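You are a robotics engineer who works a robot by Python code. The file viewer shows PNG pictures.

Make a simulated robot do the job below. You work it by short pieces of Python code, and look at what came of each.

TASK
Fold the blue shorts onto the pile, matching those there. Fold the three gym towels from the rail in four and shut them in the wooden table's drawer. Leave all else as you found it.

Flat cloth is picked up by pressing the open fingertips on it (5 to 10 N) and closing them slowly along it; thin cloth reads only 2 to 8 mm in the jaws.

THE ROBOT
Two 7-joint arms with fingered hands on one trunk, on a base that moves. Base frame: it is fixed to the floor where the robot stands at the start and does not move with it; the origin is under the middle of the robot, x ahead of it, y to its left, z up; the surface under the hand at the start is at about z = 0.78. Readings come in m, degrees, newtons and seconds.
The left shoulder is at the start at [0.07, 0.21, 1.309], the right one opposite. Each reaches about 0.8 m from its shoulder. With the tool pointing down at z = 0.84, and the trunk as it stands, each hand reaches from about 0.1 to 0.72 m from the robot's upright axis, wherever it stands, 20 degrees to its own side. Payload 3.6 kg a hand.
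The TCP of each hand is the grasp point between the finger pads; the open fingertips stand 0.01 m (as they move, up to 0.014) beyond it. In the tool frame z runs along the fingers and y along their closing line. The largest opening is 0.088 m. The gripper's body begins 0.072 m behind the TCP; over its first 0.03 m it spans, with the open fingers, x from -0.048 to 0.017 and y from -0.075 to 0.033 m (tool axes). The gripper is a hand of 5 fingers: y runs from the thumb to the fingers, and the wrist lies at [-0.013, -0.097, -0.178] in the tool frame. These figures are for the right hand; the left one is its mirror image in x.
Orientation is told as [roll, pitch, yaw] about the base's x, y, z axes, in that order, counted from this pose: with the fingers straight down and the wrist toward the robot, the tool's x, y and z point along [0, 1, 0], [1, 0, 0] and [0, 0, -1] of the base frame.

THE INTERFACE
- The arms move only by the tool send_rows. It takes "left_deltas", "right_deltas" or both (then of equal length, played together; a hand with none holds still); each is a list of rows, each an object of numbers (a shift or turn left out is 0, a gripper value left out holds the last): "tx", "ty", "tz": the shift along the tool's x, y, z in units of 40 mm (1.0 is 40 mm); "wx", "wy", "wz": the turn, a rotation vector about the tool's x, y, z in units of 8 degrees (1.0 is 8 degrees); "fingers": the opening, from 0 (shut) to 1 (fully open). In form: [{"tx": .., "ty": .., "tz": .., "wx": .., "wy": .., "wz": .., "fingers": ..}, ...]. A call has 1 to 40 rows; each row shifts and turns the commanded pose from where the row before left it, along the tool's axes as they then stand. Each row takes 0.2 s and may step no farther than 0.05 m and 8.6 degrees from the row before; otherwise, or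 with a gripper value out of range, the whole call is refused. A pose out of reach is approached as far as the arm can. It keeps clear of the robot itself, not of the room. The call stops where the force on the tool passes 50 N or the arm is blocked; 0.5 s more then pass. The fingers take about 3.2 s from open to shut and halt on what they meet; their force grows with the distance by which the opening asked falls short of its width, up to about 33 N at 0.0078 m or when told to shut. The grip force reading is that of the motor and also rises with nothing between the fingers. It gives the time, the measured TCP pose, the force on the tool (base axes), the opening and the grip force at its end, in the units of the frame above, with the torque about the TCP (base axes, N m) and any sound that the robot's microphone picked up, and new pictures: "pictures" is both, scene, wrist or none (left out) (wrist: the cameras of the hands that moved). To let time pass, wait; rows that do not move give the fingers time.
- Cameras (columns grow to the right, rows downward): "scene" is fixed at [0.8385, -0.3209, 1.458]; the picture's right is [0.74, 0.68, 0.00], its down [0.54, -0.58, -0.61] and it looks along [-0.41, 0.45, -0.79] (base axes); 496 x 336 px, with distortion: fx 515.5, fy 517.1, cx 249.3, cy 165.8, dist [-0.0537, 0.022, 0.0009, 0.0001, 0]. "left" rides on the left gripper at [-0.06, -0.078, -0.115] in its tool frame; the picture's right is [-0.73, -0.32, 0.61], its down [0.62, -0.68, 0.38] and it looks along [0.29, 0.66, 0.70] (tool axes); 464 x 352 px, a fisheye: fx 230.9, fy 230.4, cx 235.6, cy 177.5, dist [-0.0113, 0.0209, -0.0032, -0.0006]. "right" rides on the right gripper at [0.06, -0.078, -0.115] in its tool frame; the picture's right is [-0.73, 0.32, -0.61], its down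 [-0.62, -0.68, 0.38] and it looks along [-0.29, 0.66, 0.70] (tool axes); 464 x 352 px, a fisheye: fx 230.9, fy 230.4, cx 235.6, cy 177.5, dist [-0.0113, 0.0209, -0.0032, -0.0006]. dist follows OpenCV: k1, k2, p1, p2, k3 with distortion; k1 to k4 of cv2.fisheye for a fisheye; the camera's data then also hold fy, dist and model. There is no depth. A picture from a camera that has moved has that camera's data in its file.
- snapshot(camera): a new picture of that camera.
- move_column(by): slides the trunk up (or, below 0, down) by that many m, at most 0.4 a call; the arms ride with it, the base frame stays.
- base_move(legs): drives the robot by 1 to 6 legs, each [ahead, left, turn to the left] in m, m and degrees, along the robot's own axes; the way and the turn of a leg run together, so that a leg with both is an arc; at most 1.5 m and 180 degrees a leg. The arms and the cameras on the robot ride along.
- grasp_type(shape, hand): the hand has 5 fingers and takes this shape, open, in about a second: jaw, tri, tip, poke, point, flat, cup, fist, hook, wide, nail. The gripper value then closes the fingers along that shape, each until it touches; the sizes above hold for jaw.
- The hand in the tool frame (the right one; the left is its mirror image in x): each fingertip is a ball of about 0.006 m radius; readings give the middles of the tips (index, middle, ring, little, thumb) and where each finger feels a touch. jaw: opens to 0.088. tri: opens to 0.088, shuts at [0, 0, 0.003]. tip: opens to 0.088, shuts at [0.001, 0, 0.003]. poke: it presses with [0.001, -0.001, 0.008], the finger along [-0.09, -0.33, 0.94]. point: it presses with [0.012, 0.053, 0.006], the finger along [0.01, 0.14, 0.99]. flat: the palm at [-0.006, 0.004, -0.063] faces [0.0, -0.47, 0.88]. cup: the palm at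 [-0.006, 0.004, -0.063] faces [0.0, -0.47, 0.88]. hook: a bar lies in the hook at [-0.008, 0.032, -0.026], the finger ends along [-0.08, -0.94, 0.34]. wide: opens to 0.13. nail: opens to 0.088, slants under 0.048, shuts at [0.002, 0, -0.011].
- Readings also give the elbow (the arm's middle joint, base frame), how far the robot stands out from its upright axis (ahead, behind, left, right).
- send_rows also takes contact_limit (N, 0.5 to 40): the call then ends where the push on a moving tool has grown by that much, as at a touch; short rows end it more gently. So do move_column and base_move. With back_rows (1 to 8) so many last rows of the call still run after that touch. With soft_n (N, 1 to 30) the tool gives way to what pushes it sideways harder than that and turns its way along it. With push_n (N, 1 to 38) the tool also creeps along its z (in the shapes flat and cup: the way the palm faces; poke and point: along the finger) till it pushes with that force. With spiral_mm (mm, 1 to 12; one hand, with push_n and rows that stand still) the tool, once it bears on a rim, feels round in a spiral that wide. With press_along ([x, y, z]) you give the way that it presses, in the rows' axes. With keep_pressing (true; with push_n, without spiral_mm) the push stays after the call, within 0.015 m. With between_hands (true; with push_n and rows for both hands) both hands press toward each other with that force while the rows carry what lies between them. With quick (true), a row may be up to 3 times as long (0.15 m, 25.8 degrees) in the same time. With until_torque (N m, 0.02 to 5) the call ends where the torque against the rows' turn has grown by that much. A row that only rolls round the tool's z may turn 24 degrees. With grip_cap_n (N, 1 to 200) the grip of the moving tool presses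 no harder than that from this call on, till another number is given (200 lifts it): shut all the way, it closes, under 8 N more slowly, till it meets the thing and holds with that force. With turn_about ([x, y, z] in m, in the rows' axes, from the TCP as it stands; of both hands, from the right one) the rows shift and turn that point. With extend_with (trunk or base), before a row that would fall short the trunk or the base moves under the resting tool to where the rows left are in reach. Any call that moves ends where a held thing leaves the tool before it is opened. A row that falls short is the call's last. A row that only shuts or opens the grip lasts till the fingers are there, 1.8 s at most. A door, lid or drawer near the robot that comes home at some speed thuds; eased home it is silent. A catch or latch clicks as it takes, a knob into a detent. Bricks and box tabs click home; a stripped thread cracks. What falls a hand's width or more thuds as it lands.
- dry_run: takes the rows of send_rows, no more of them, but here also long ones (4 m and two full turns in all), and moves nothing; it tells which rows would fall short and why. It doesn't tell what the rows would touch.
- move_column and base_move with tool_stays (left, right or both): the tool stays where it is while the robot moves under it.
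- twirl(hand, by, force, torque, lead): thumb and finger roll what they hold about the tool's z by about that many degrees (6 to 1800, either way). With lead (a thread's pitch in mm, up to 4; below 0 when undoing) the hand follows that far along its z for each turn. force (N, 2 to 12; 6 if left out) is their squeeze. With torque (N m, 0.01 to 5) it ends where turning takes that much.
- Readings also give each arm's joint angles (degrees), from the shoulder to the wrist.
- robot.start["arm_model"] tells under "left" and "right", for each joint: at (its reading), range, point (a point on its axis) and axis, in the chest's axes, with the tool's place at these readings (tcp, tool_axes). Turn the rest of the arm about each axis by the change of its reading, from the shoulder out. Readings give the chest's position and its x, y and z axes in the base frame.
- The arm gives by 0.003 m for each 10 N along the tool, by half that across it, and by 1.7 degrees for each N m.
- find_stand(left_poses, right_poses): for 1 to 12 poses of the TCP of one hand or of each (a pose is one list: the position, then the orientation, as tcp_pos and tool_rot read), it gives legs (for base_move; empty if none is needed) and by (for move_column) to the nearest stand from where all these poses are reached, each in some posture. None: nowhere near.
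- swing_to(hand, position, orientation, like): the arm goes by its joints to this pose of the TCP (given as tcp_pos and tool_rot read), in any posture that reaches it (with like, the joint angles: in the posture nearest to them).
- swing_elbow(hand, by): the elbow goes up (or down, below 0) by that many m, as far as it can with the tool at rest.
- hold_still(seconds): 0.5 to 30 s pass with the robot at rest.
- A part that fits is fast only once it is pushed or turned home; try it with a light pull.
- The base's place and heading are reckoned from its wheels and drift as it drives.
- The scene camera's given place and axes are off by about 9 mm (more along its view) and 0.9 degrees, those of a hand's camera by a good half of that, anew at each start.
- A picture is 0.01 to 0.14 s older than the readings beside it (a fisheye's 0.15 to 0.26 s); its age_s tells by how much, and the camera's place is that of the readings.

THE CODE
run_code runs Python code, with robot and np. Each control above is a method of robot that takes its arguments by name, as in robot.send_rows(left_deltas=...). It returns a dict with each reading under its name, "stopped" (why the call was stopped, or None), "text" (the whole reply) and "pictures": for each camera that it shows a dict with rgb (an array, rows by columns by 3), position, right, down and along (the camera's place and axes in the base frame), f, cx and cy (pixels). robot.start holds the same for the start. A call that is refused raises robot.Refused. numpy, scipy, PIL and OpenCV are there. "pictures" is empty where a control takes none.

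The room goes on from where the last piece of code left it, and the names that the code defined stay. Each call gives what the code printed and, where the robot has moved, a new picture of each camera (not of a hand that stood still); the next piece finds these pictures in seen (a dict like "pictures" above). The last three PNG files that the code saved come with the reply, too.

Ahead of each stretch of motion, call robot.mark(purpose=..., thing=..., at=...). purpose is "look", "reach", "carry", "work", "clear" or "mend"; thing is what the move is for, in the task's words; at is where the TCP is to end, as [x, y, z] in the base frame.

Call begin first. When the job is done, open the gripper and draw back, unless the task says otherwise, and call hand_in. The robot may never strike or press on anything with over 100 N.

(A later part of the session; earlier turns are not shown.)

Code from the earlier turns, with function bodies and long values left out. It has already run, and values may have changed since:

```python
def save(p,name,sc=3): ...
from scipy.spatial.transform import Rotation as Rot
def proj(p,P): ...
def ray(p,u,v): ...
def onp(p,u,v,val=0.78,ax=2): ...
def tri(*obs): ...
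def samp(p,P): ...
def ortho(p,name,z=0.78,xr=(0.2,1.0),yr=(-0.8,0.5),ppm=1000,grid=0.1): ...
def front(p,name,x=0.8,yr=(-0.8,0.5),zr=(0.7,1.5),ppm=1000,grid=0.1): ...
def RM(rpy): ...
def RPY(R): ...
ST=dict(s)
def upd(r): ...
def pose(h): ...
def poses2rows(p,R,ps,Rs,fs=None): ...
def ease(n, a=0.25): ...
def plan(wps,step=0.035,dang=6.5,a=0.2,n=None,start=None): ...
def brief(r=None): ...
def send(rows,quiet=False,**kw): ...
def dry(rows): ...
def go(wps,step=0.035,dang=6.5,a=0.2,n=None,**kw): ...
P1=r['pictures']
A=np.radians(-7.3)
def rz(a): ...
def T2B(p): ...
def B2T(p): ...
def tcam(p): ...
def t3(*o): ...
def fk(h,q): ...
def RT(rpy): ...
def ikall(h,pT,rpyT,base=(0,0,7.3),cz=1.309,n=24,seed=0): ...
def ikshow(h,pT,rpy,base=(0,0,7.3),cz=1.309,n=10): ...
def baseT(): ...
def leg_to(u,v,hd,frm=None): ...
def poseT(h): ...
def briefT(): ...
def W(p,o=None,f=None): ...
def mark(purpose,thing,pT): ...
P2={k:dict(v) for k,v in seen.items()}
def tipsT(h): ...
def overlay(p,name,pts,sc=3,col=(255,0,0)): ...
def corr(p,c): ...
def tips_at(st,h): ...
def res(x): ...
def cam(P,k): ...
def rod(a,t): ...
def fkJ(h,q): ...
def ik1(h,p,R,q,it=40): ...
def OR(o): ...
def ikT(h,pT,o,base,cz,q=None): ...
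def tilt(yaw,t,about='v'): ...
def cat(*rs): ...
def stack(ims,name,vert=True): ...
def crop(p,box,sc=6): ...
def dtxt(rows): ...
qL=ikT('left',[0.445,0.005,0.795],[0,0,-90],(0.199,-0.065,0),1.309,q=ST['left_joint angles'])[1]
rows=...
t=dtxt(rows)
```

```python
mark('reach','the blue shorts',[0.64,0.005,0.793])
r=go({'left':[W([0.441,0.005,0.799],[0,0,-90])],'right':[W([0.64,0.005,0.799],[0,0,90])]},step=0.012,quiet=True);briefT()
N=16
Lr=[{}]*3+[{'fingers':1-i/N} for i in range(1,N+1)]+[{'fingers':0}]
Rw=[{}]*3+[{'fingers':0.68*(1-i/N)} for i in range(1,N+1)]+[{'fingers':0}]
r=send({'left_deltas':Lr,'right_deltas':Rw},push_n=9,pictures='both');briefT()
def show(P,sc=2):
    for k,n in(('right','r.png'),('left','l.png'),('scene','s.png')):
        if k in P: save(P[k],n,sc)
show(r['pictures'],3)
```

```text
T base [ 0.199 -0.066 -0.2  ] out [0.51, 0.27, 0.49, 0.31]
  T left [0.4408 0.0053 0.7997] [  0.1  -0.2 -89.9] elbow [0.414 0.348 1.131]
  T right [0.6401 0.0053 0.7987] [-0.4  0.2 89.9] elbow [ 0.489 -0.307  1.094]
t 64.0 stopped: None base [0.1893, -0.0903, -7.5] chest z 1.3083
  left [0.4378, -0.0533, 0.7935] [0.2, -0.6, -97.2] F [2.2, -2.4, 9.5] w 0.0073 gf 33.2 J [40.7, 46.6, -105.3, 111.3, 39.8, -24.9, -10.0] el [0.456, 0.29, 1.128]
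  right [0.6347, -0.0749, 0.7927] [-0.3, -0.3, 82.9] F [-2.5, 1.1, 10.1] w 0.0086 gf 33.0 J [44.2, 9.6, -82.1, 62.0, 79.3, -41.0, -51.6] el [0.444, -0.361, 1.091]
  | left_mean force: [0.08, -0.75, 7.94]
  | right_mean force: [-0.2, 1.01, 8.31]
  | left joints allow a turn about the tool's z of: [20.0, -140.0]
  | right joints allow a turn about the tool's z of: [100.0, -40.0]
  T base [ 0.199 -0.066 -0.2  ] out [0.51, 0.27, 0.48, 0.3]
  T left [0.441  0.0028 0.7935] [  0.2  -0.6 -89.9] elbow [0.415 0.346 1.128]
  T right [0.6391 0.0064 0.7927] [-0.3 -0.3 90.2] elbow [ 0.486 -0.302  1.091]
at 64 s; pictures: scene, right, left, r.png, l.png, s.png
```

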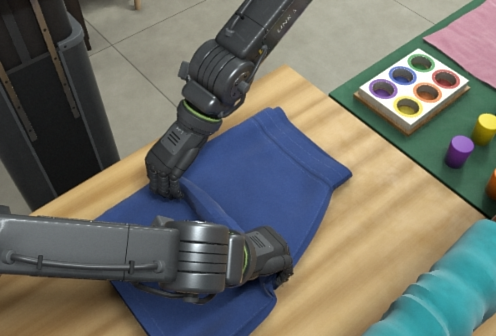

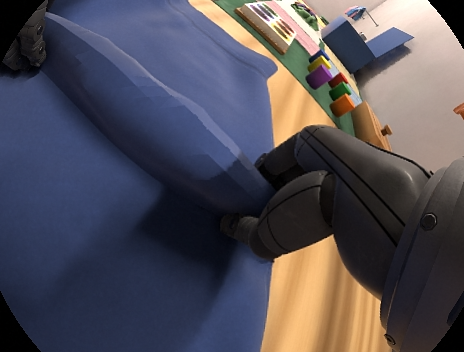

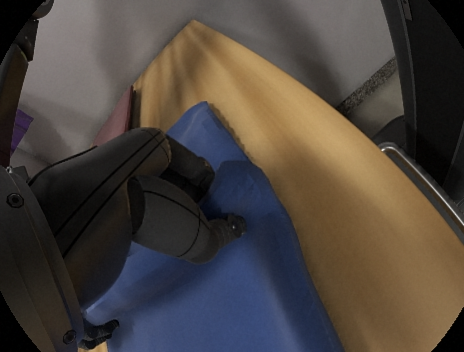

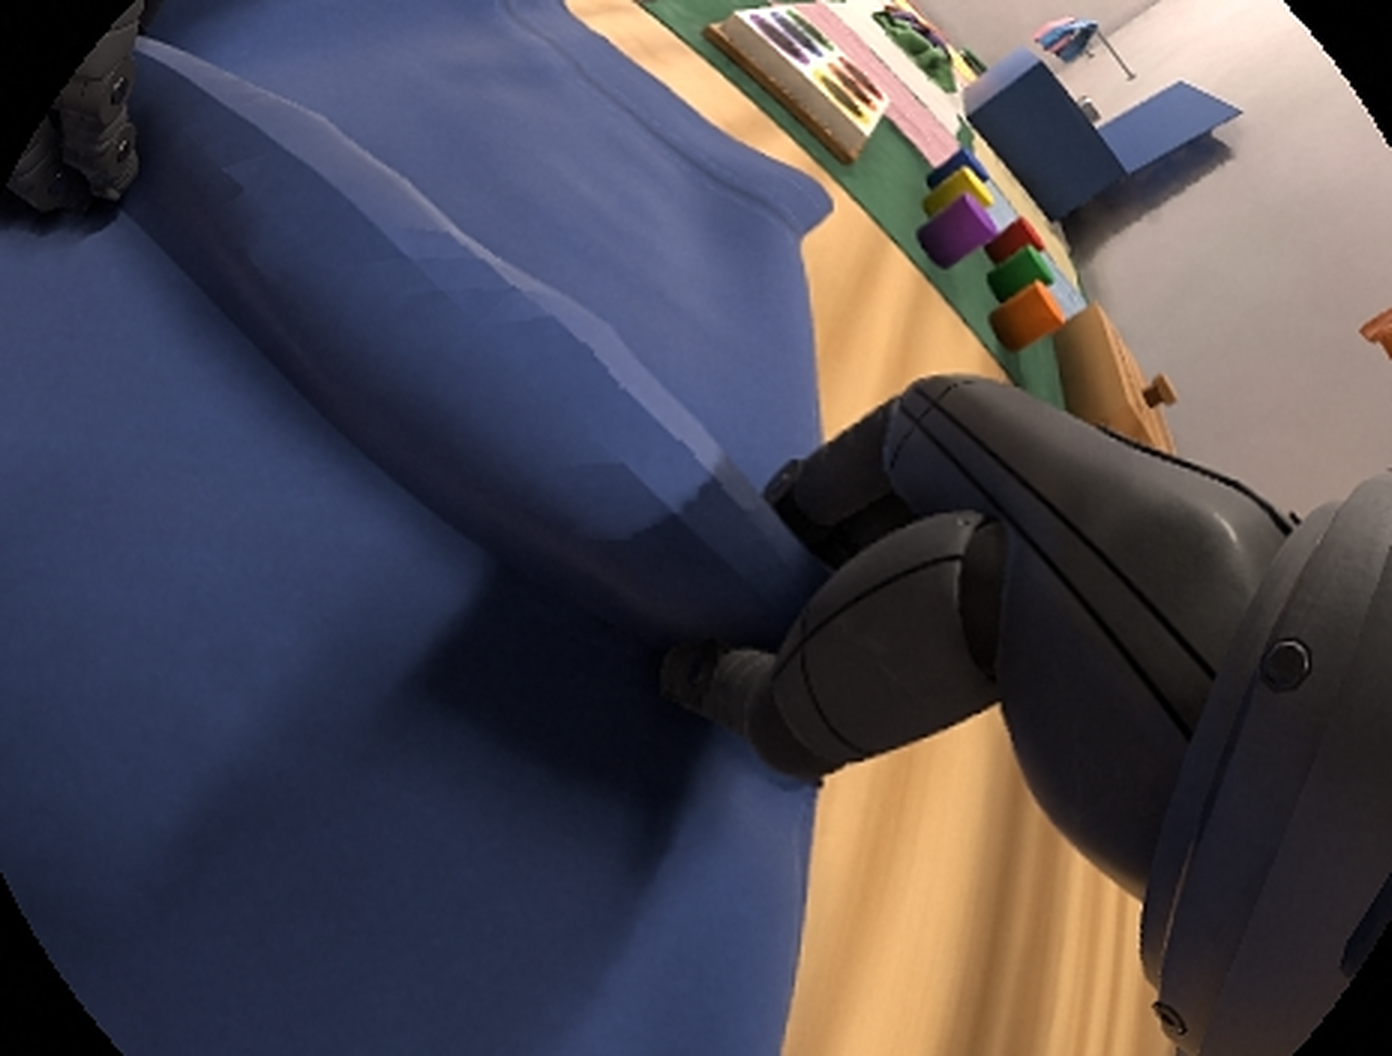

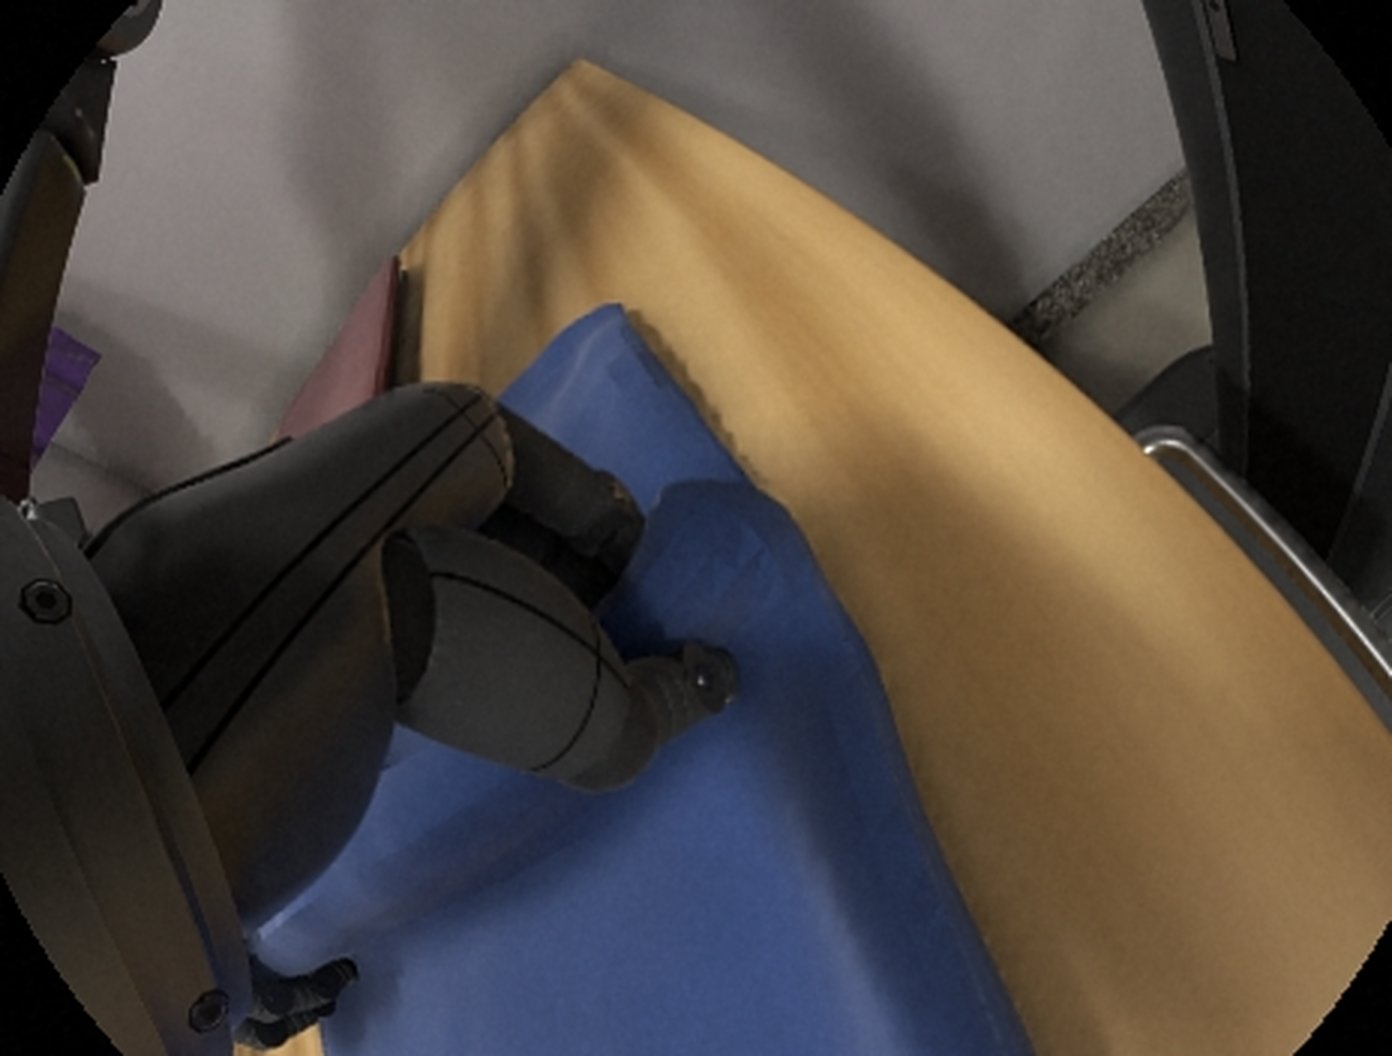

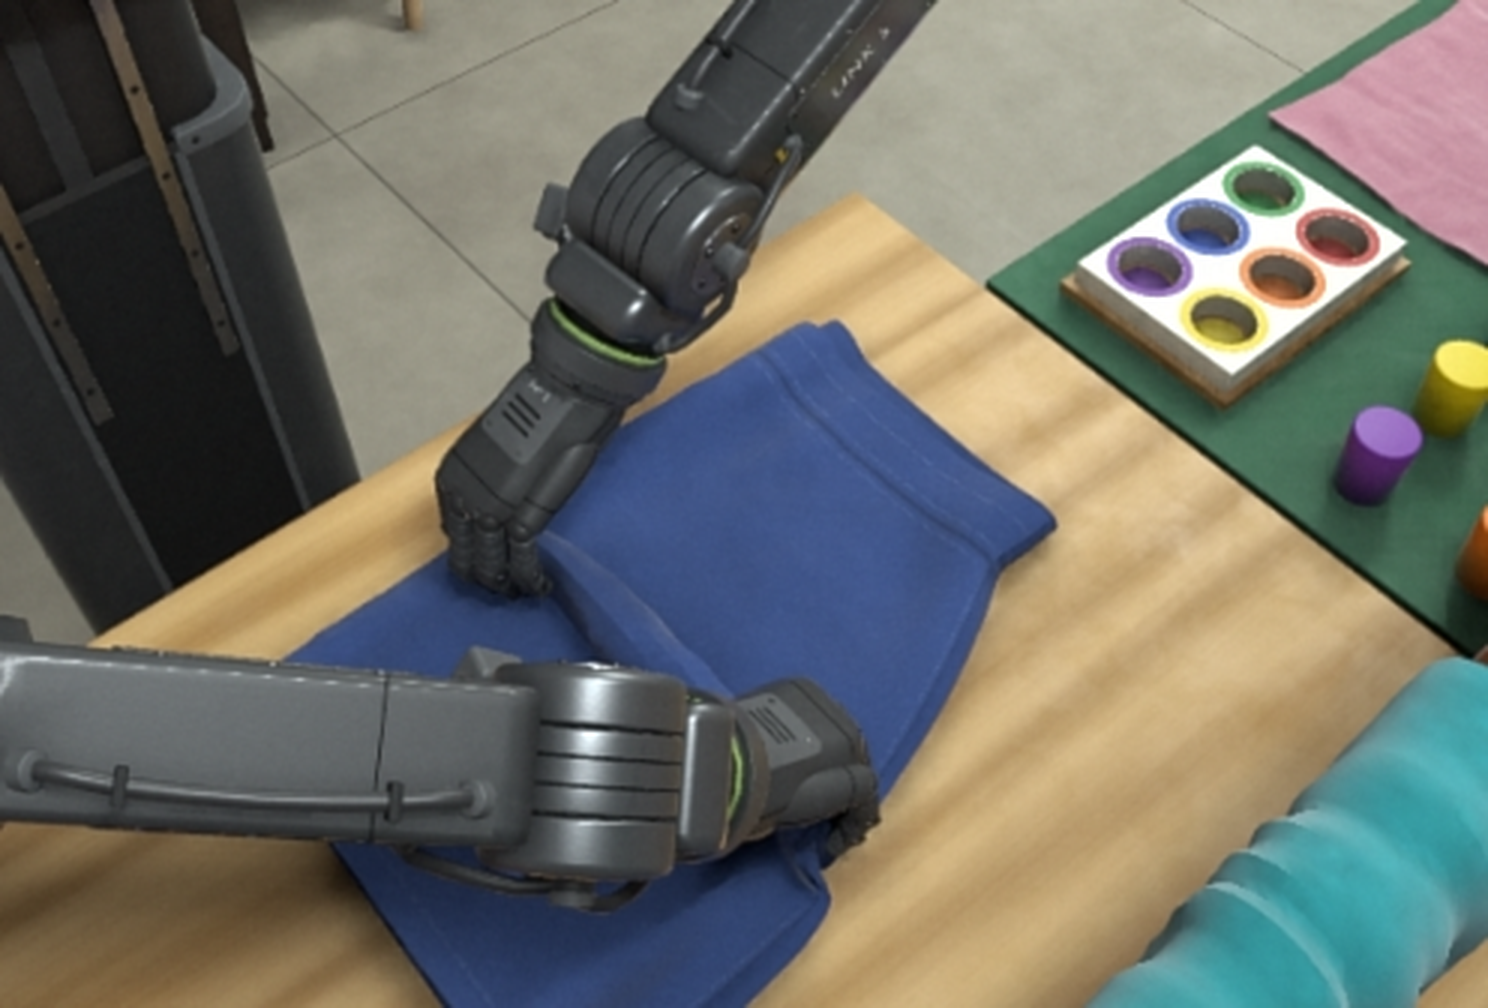

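```python
def pair(C,phi,sep,yl,yr,t=0):
    d=np.array([np.cos(np.radians(phi)),np.sin(np.radians(phi)),0]);C=np.array(C,float)
    Tm=Rot.from_rotvec(d*np.radians(t)).as_matrix()   # tilt about the fold line; at phi=-90 it points the fingers at the wall
    return W(C-d*sep/2,Tm@RM([0,0,yl])),W(C+d*sep/2,Tm@RM([0,0,yr]))
def pairs(lst):
    o=[pair(*a) for a in lst];return {'left':[a[0] for a in o],'right':[a[1] for a in o]}
wp=pairs([([0.54,0.005,0.87],0,0.198,-90,90,0),([0.545,0.0,0.99],-8,0.198,-96,82,3),([0.555,-0.015,1.05],-25,0.198,-108,65,10),([0.565,-0.04,1.07],-45,0.198,-123,45,18)])
rows=plan(wp,step=0.022,dang=5,a=0.25);t=dtxt(rows);print(len(rows['left_deltas']),t)
if 'every row' in t:
    mark('carry','the blue shorts',B2T(wp['right'][-1][0]))
    r=send(rows,pictures='both');briefT();show(r['pictures'],2)
```

```text
21 left hand would fall short: row 13 (row 13: joint 4 at its end (1 is at the shoulder); short by 0.011 m and 2.0 degrees; another posture of the arm reaches the last pose; with extend_with the robot looks for a place from which the rows are in reach)
at 66 s; pictures: scene
```

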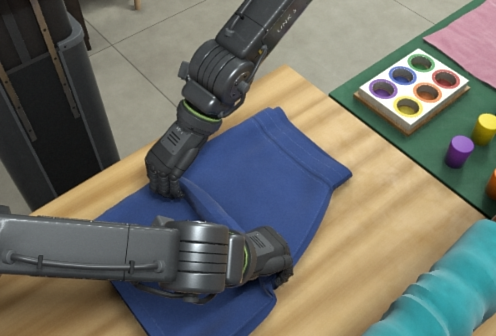

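```python
wp=pairs([([0.545,0.005,0.87],0,0.198,-90,90,0),([0.575,-0.005,0.99],-8,0.198,-96,82,3),([0.60,-0.03,1.05],-25,0.198,-108,65,10),([0.615,-0.06,1.07],-45,0.198,-123,45,18)])
rows=plan(wp,step=0.022,dang=5,a=0.25);t=dtxt(rows);print(len(rows['left_deltas']),t)
if 'every row' in t:
    mark('carry','the blue shorts',B2T(wp['right'][-1][0]))
    r=send(rows,pictures='both');briefT();show(r['pictures'],2)
```

```text
22 every row is in reach
t 70.8 stopped: None base [0.1894, -0.0903, -7.5] chest z 1.3072
  left [0.5425, -0.0612, 1.066] [3.2, 18.1, -130.2] F [0.3, -0.3, -1.0] w 0.005 gf 33.7 J [87.0, 42.2, -95.2, 128.0, 93.3, -69.0, -40.3] el [0.554, 0.258, 1.292]
  right [0.6632, -0.2162, 1.0663] [-0.2, -17.9, 37.9] F [-1.8, 3.1, -0.9] w 0.0017 gf 33.3 J [47.5, 48.9, -60.8, 123.4, 42.9, -48.9, 26.4] el [0.375, -0.5459, 1.169]
  | left joints allow a turn about the tool's z of: [150.0, -40.0]
  | right joints allow a turn about the tool's z of: [40.0, -200.0]
  T base [ 0.199 -0.066 -0.2  ] out [0.53, 0.27, 0.46, 0.5]
  T left [0.5459 0.0082 1.066 ] [   3.2   18.1 -122.9] elbow [0.517 0.326 1.292]
  T right [ 0.6853 -0.1302  1.0663] [ -0.2 -17.9  45.2] elbow [ 0.441 -0.494  1.169]
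at 71 s; pictures: scene, right, left, r.png, l.png, s.png
```

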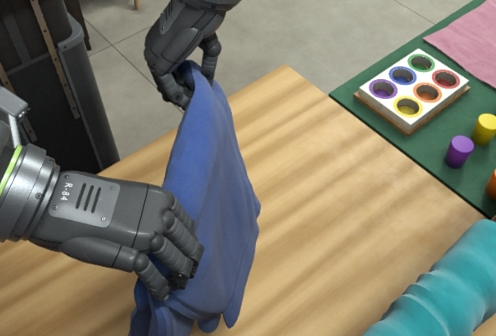

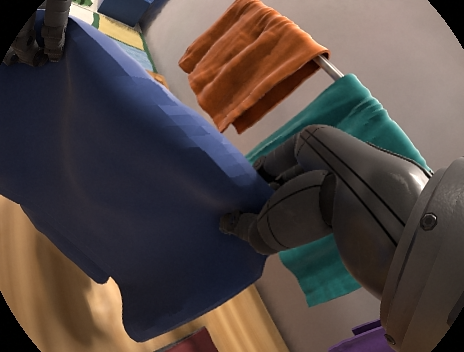

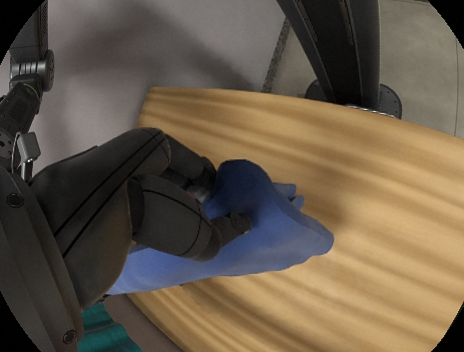

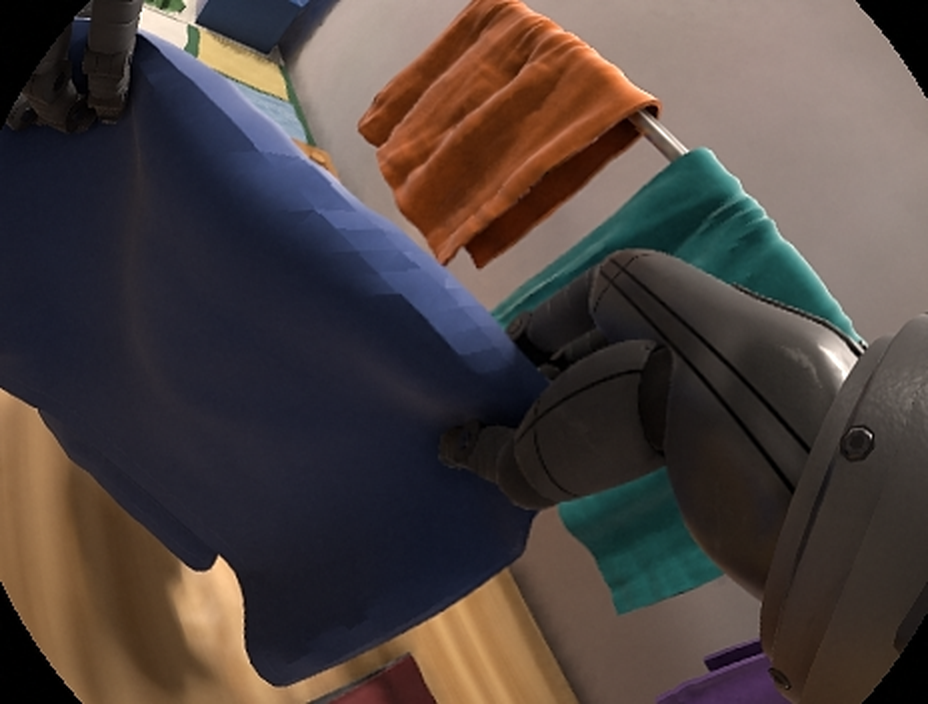

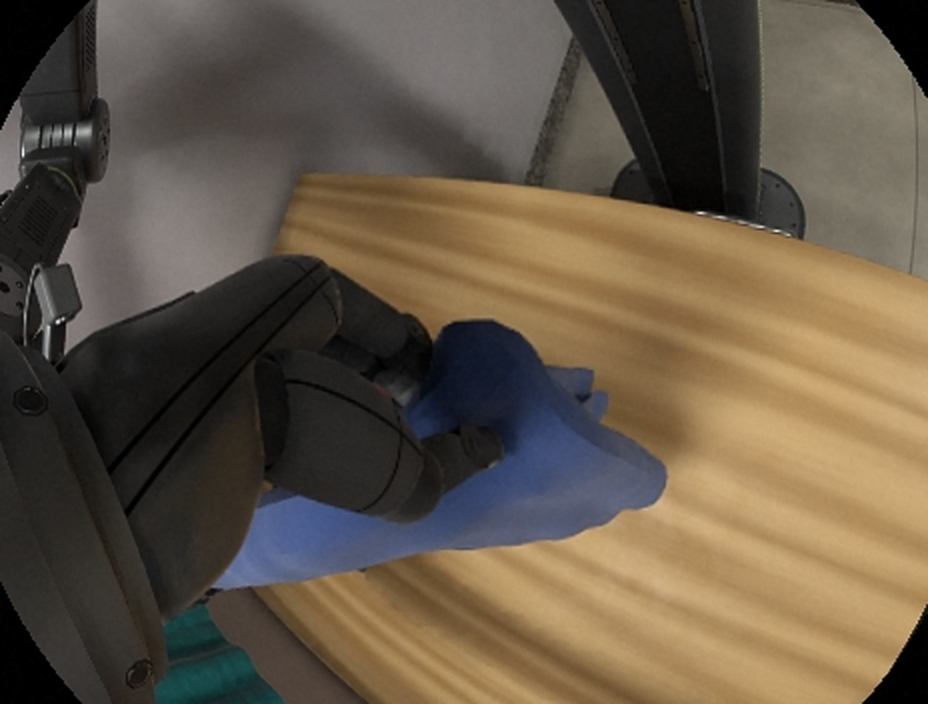

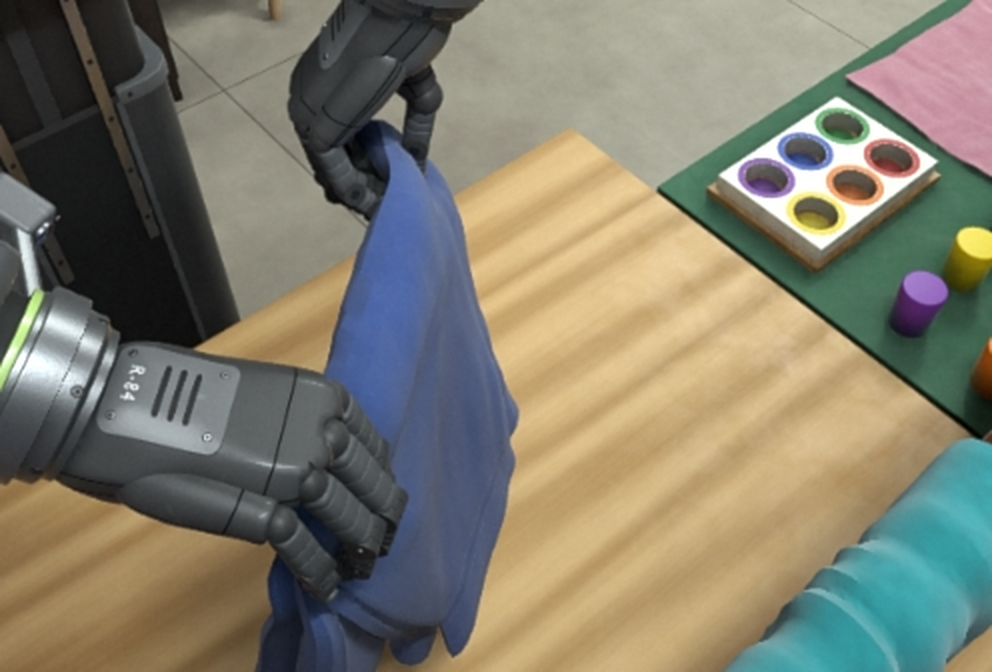

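```python
def simpath(wpT,base,cz,q0):
    out={}
    for h in wpT:
        q=q0[h];o=[]
        for p,R,*_ in wpT[h]:
            sc,q,e,el,m=ikT(h,B2T(p),rz(A).T@R,base,cz,q=q);o.append((round(sc),el.round(2).tolist()))
        out[h]=o;print('  ',h,o)
q0={h:ST[h+'_joint angles'] for h in('left','right')}
for yl in(-150,-162):
  lst=[([0.72,-0.30,1.075],-82,0.198,yl+8,8,34),([0.81,-0.376,1.045],-88,0.198,yl,2,42),([0.70,-0.376,0.91],-88,0.198,yl,2,40),([0.611,-0.376,0.836],-88,0.198,yl,2,38)]
  for b in[(0.25,-0.02,-25),(0.27,0.01,-25),(0.27,0.0,-18)]:
    print(yl,b);simpath(pairs(lst),b,1.307,q0)
```

```text
-150 (0.25, -0.02, -25)
   left [(20, [0.71, 0.12, 1.33]), (21, [0.69, 0.03, 1.3]), (26, [0.67, 0.03, 1.21]), (25, [0.63, 0.02, 1.15])]
   right [(40, [0.27, -0.51, 1.16]), (63, [0.33, -0.49, 1.16]), (67, [0.25, -0.47, 1.1]), (62, [0.2, -0.46, 1.09])]
-150 (0.27, 0.01, -25)
   left [(20, [0.72, 0.11, 1.34]), (20, [0.7, 0.04, 1.3]), (24, [0.67, 0.03, 1.21]), (19, [0.63, 0.02, 1.14])]
   right [(39, [0.27, -0.49, 1.18]), (68, [0.34, -0.47, 1.19]), (65, [0.27, -0.46, 1.13]), (53, [0.22, -0.45, 1.12])]
-150 (0.27, 0.0, -18)
   left [(20, [0.7, 0.12, 1.33]), (17, [0.67, 0.03, 1.29]), (17, [0.65, 0.03, 1.2]), (14, [0.6, 0.03, 1.13])]
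   right [(33, [0.28, -0.51, 1.2]), (61, [0.34, -0.49, 1.17]), (62, [0.25, -0.46, 1.11]), (59, [0.21, -0.44, 1.1])]
-162 (0.25, -0.02, -25)
   left [(18, [0.7, 0.09, 1.35]), (17, [0.68, 0.01, 1.31]), (22, [0.66, 0.01, 1.22]), (21, [0.63, -0.0, 1.16])]
   right [(40, [0.27, -0.51, 1.16]), (63, [0.33, -0.49, 1.16]), (67, [0.25, -0.47, 1.1]), (62, [0.2, -0.46, 1.09])]
-162 (0.27, 0.01, -25)
   left [(18, [0.71, 0.09, 1.35]), (16, [0.68, 0.01, 1.31]), (20, [0.66, 0.01, 1.22]), (15, [0.62, 0.0, 1.15])]
   right [(39, [0.27, -0.49, 1.18]), (68, [0.34, -0.47, 1.19]), (65, [0.27, -0.46, 1.13]), (53, [0.22, -0.45, 1.12])]
-162 (0.27, 0.0, -18)
   left [(18, [0.69, 0.1, 1.35]), (11, [0.65, 0.0, 1.3]), (12, [0.64, 0.01, 1.2]), (10, [0.59, 0.01, 1.13])]
   right [(33, [0.28, -0.51, 1.2]), (61, [0.34, -0.49, 1.17]), (62, [0.25, -0.46, 1.11]), (59, [0.21, -0.44, 1.1])]
at 71 s; pictures: none, as the robot has not moved
```

```python
mark('carry','the blue shorts',[0.80,-0.475,1.06])
r=upd(robot.base_move(legs=[leg_to(0.26,0.0,-25)]));brief(r);briefT()
wp=pairs([([0.735,-0.31,1.075],-82,0.198,-152,8,33),([0.80,-0.376,1.06],-88,0.198,-160,2,41)])
rows=plan(wp,step=0.02,dang=5,a=0.35)
wp2=pairs([([0.81,-0.376,1.035],-88,0.198,-160,2,42),([0.70,-0.376,0.915],-88,0.198,-160,2,40),([0.611,-0.376,0.836],-88,0.198,-160,2,38)])
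st={h:(wp[h][-1][0],wp[h][-1][1]) for h in wp}
t=dtxt(cat(rows,plan(wp2,step=0.03,start=st)));print(len(rows['left_deltas']),t)
if 'every row' in t and not r['stopped']:
    r=send(rows,pictures='both');briefT();P6=r['pictures'];show(P6,2)
```

```text
t 73.4 stopped: None base [0.2596, -0.0361, -31.9] chest z 1.3073
  left [0.5919, -0.1545, 1.0654] [3.2, 18.1, -155.0] F [0.6, -1.0, -0.9] w 0.005 gf 33.1 J [86.9, 42.1, -95.3, 128.0, 93.2, -69.0, -40.3] el [0.736, 0.13, 1.291]
  right [0.6364, -0.3459, 1.066] [-0.2, -17.8, 13.1] F [-0.4, 2.5, -1.3] w 0.0017 gf 33.3 J [47.5, 48.9, -60.8, 123.3, 43.0, -48.9, 26.4] el [0.237, -0.524, 1.169]
  T base [ 2.62e-01 -3.00e-03 -2.46e+01] out [0.53, 0.27, 0.46, 0.5]
  T left [ 0.6067 -0.078   1.0654] [   3.2   18.1 -147.7] elbow [0.714 0.222 1.291]
  T right [ 0.6752 -0.2622  1.066 ] [ -0.2 -17.8  20.4] elbow [ 0.302 -0.49   1.169]
19 every row is in reach
t 77.7 stopped: None base [0.2596, -0.0361, -31.9] chest z 1.308
  left [0.754, -0.3775, 1.0595] [14.8, 38.7, -162.1] F [-0.3, -1.0, -0.2] w 0.005 gf 33.0 J [91.2, 4.1, -102.2, 64.0, 91.4, -68.6, -78.5] el [0.686, -0.064, 1.308]
  right [0.7368, -0.574, 1.0602] [0.2, -41.1, -5.1] F [0.7, 5.6, 0.3] w 0.0013 gf 32.3 J [50.8, 45.9, -60.8, 80.2, 51.7, -6.5, 12.8] el [0.257, -0.523, 1.173]
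  | left joints allow a turn about the tool's z of: [30.0, -110.0]
  | right joints allow a turn about the tool's z of: [0.0, 0.0]
  T base [ 2.62e-01 -3.00e-03 -2.46e+01] out [0.72, 0.27, 0.27, 0.49]
  T left [ 0.7959 -0.2786  1.0595] [  14.8   38.7 -154.8] elbow [0.689 0.024 1.308]
  T right [ 0.8038 -0.4757  1.0602] [  0.2 -41.1   2.2] elbow [ 0.321 -0.486  1.173]
at 78 s; pictures: scene, right, left, r.png, l.png, s.png
```

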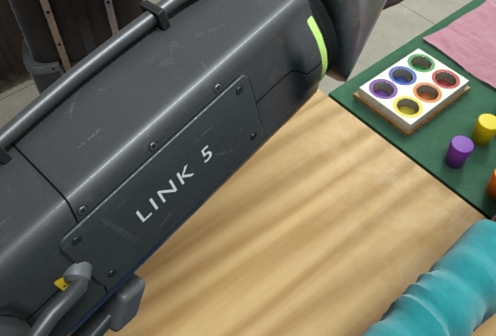

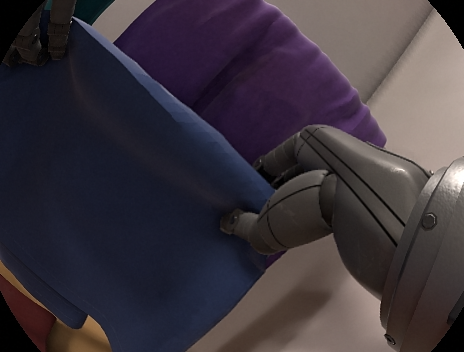

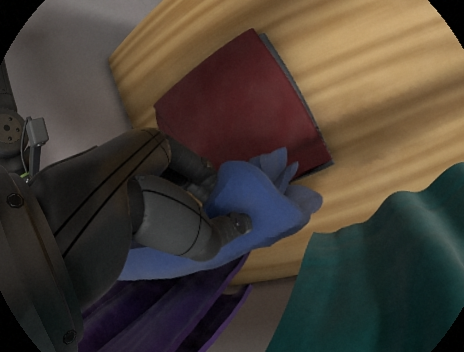

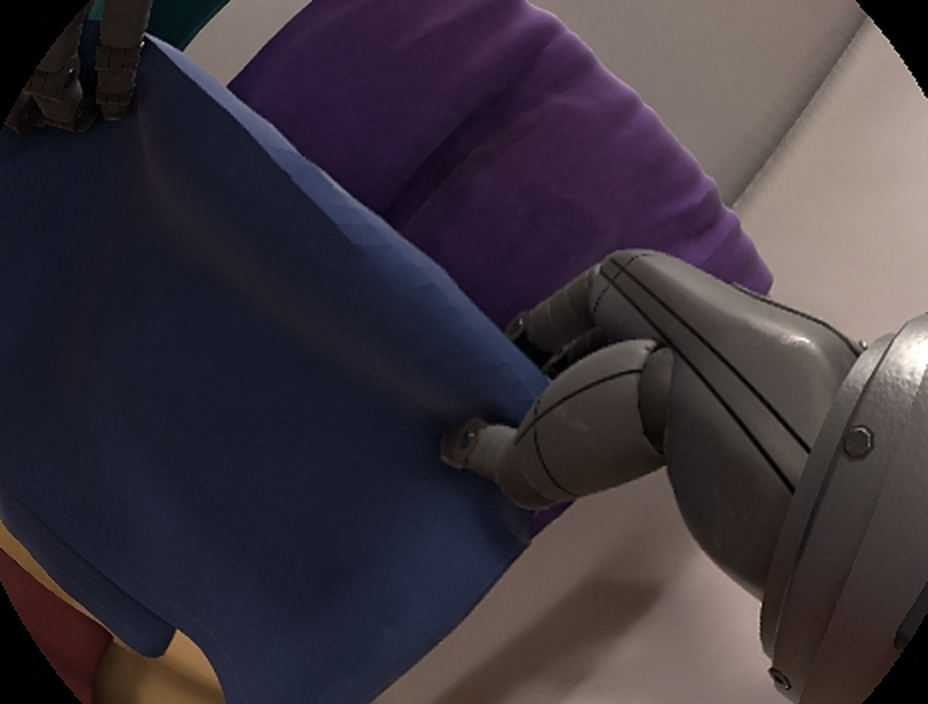

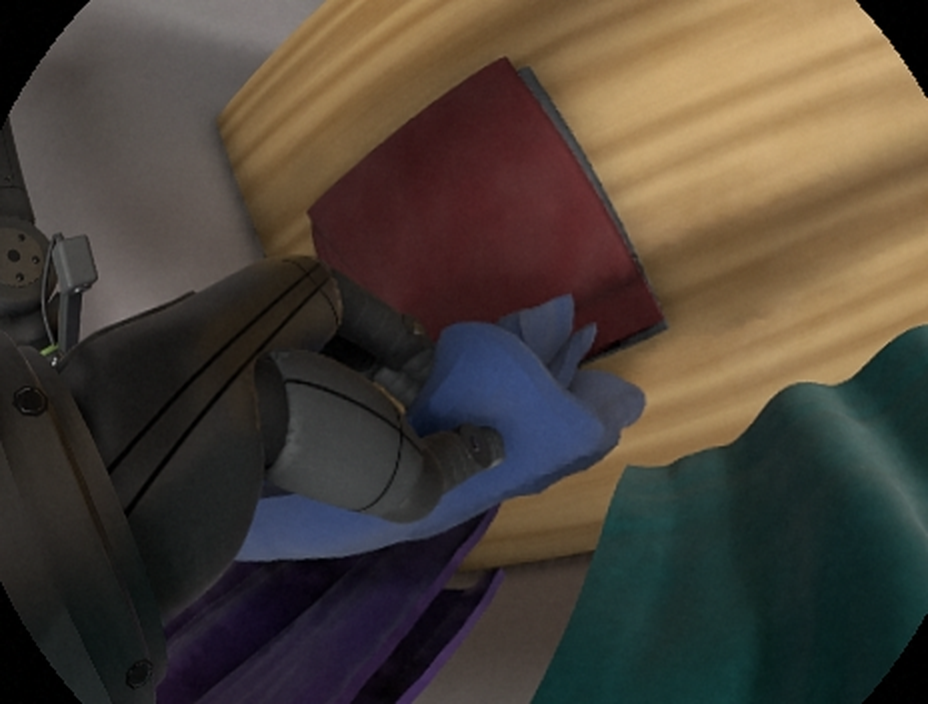

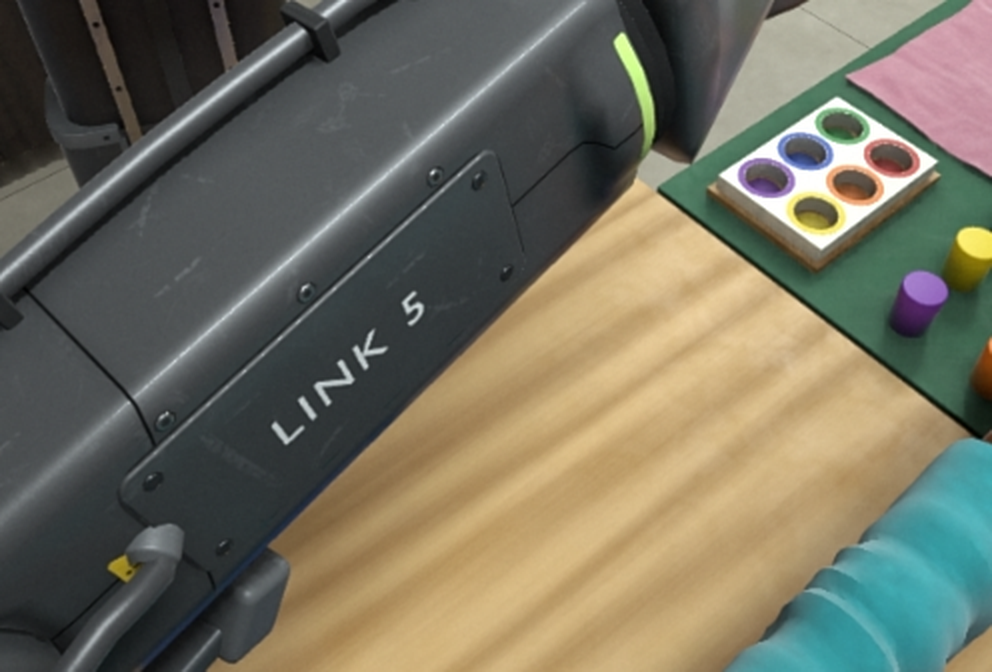

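```python
L6=cam(P6,'left')
def on2(p,U,V,z,sc=2): return onp(p,U/sc-.5,V/sc-.5,z).round(3)
for z in(0.80,0.81): print(z,'near-left',on2(L6,506,57,z),'near-right',on2(L6,308,214,z),'far-left',on2(L6,663,318,z))
print('table FR corner',on2(L6,217,120,0.778))
for z in(0.82,0.84): print('waist end',on2(L6,640,405,z),'hem',on2(L6,571,297,z+0.05),on2(L6,595,325,z+0.05))
R2c=cam(P2,'right');R1c=cam(P1,'right')
print(tri((L6,506/2-.5,57/2-.5),(R1c,(45+105/6-.5),(100+478/6-.5))),tri((L6,308/2-.5,214/2-.5),(R1c,(45+853/6-.5),(100+1012/6-.5))),tri((L6,663/2-.5,318/2-.5),(R1c,(45+512/6-.5),(100+88/6-.5))))
ortho(L6,'o.png',z=0.805,xr=(0.45,0.95),yr=(-0.65,-0.1),ppm=1800,grid=0.05)
```

```text
0.8 near-left [ 0.567 -0.244  0.8  ] near-right [ 0.578 -0.508  0.8  ] far-left [ 0.827 -0.229  0.8  ]
0.81 near-left [ 0.572 -0.243  0.81 ] near-right [ 0.583 -0.5    0.81 ] far-left [ 0.825 -0.228  0.81 ]
table FR corner [ 0.348 -0.614  0.778]
waist end [ 0.884 -0.272  0.82 ] hem [ 0.777 -0.276  0.87 ] [ 0.802 -0.269  0.87 ]
waist end [ 0.877 -0.268  0.84 ] hem [ 0.776 -0.271  0.89 ] [ 0.799 -0.264  0.89 ]
(array([ 0.5701, -0.2422,  0.8068]), [0.0011, 0.0011]) (array([ 0.5779, -0.5063,  0.7998]), [0.0016, 0.0016]) (array([ 0.8256, -0.2273,  0.8062]), [0.0013, 0.0013])
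at 78 s; pictures: o.png
```

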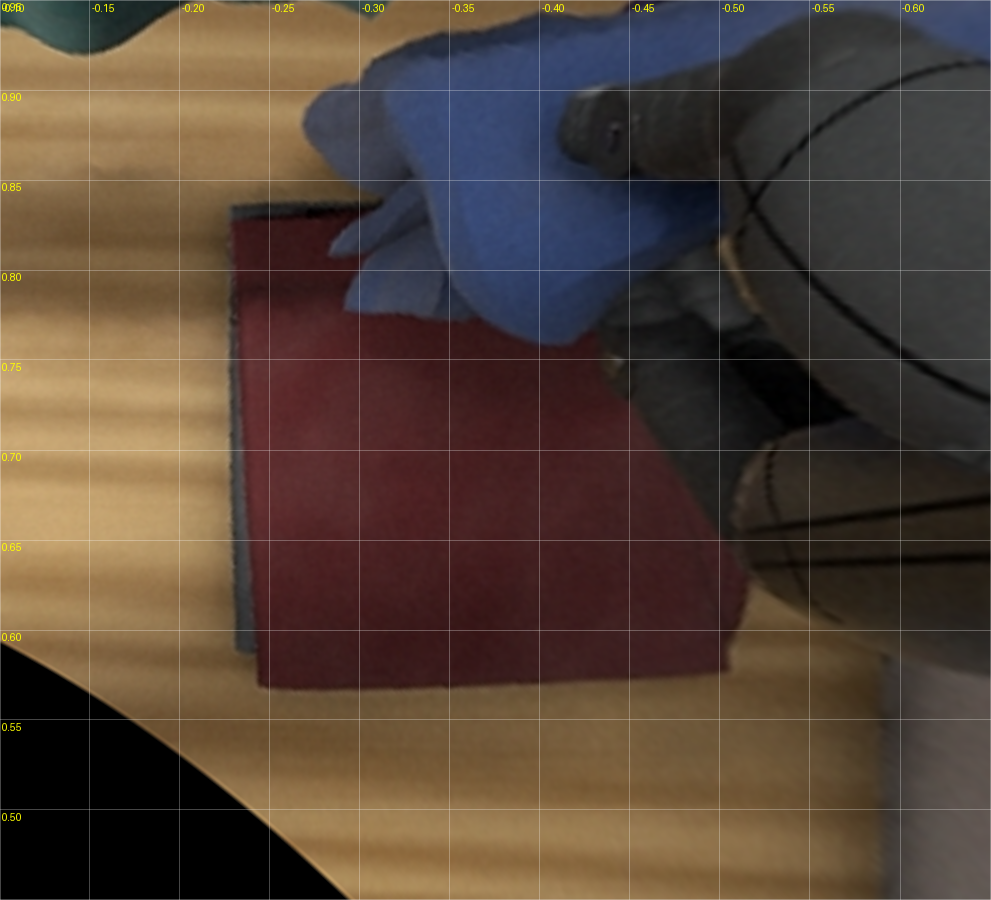

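```python
wp=pairs([([0.793,-0.366,0.995],-88,0.194,-160,2,41),([0.705,-0.366,0.905],-88,0.194,-160,2,40),([0.612,-0.368,0.838],-88,0.194,-160,2,38)])
rows=plan(wp,step=0.017,a=0.3);t=dtxt(rows);print(len(rows['left_deltas']),t)
if 'every row' in t:
    mark('carry','the blue shorts',B2T(wp['right'][-1][0]))
    r=send(rows,pictures='both');briefT();P7=r['pictures'];show(P7,3)
```

```text
24 every row is in reach
t 84.2 stopped: None base [0.2596, -0.0361, -31.9] chest z 1.3067
  left [0.57, -0.346, 0.8386] [14.0, 36.1, -163.0] F [1.6, 0.9, 0.9] w 0.005 gf 32.5 J [59.3, -1.7, -103.2, 73.2, 55.4, -61.9, -53.1] el [0.629, -0.065, 1.145]
  right [0.5513, -0.5383, 0.8376] [-0.1, -38.0, -5.6] F [1.5, 2.3, 1.4] w 0.0013 gf 32.9 J [13.7, 50.6, -53.3, 77.4, 44.8, 21.0, 5.7] el [0.144, -0.475, 1.104]
  | left joints allow a turn about the tool's z of: [40.0, -130.0]
  | right joints allow a turn about the tool's z of: [50.0, -260.0]
  T base [ 2.62e-01 -3.00e-03 -2.46e+01] out [0.54, 0.27, 0.27, 0.51]
  T left [ 0.6093 -0.2708  0.8386] [  14.    36.1 -155.7] elbow [0.632 0.015 1.145]
  T right [ 0.6152 -0.4639  0.8376] [ -0.1 -38.    1.7] elbow [ 0.203 -0.453  1.104]
at 84 s; pictures: scene, right, left, r.png, l.png, s.png
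```

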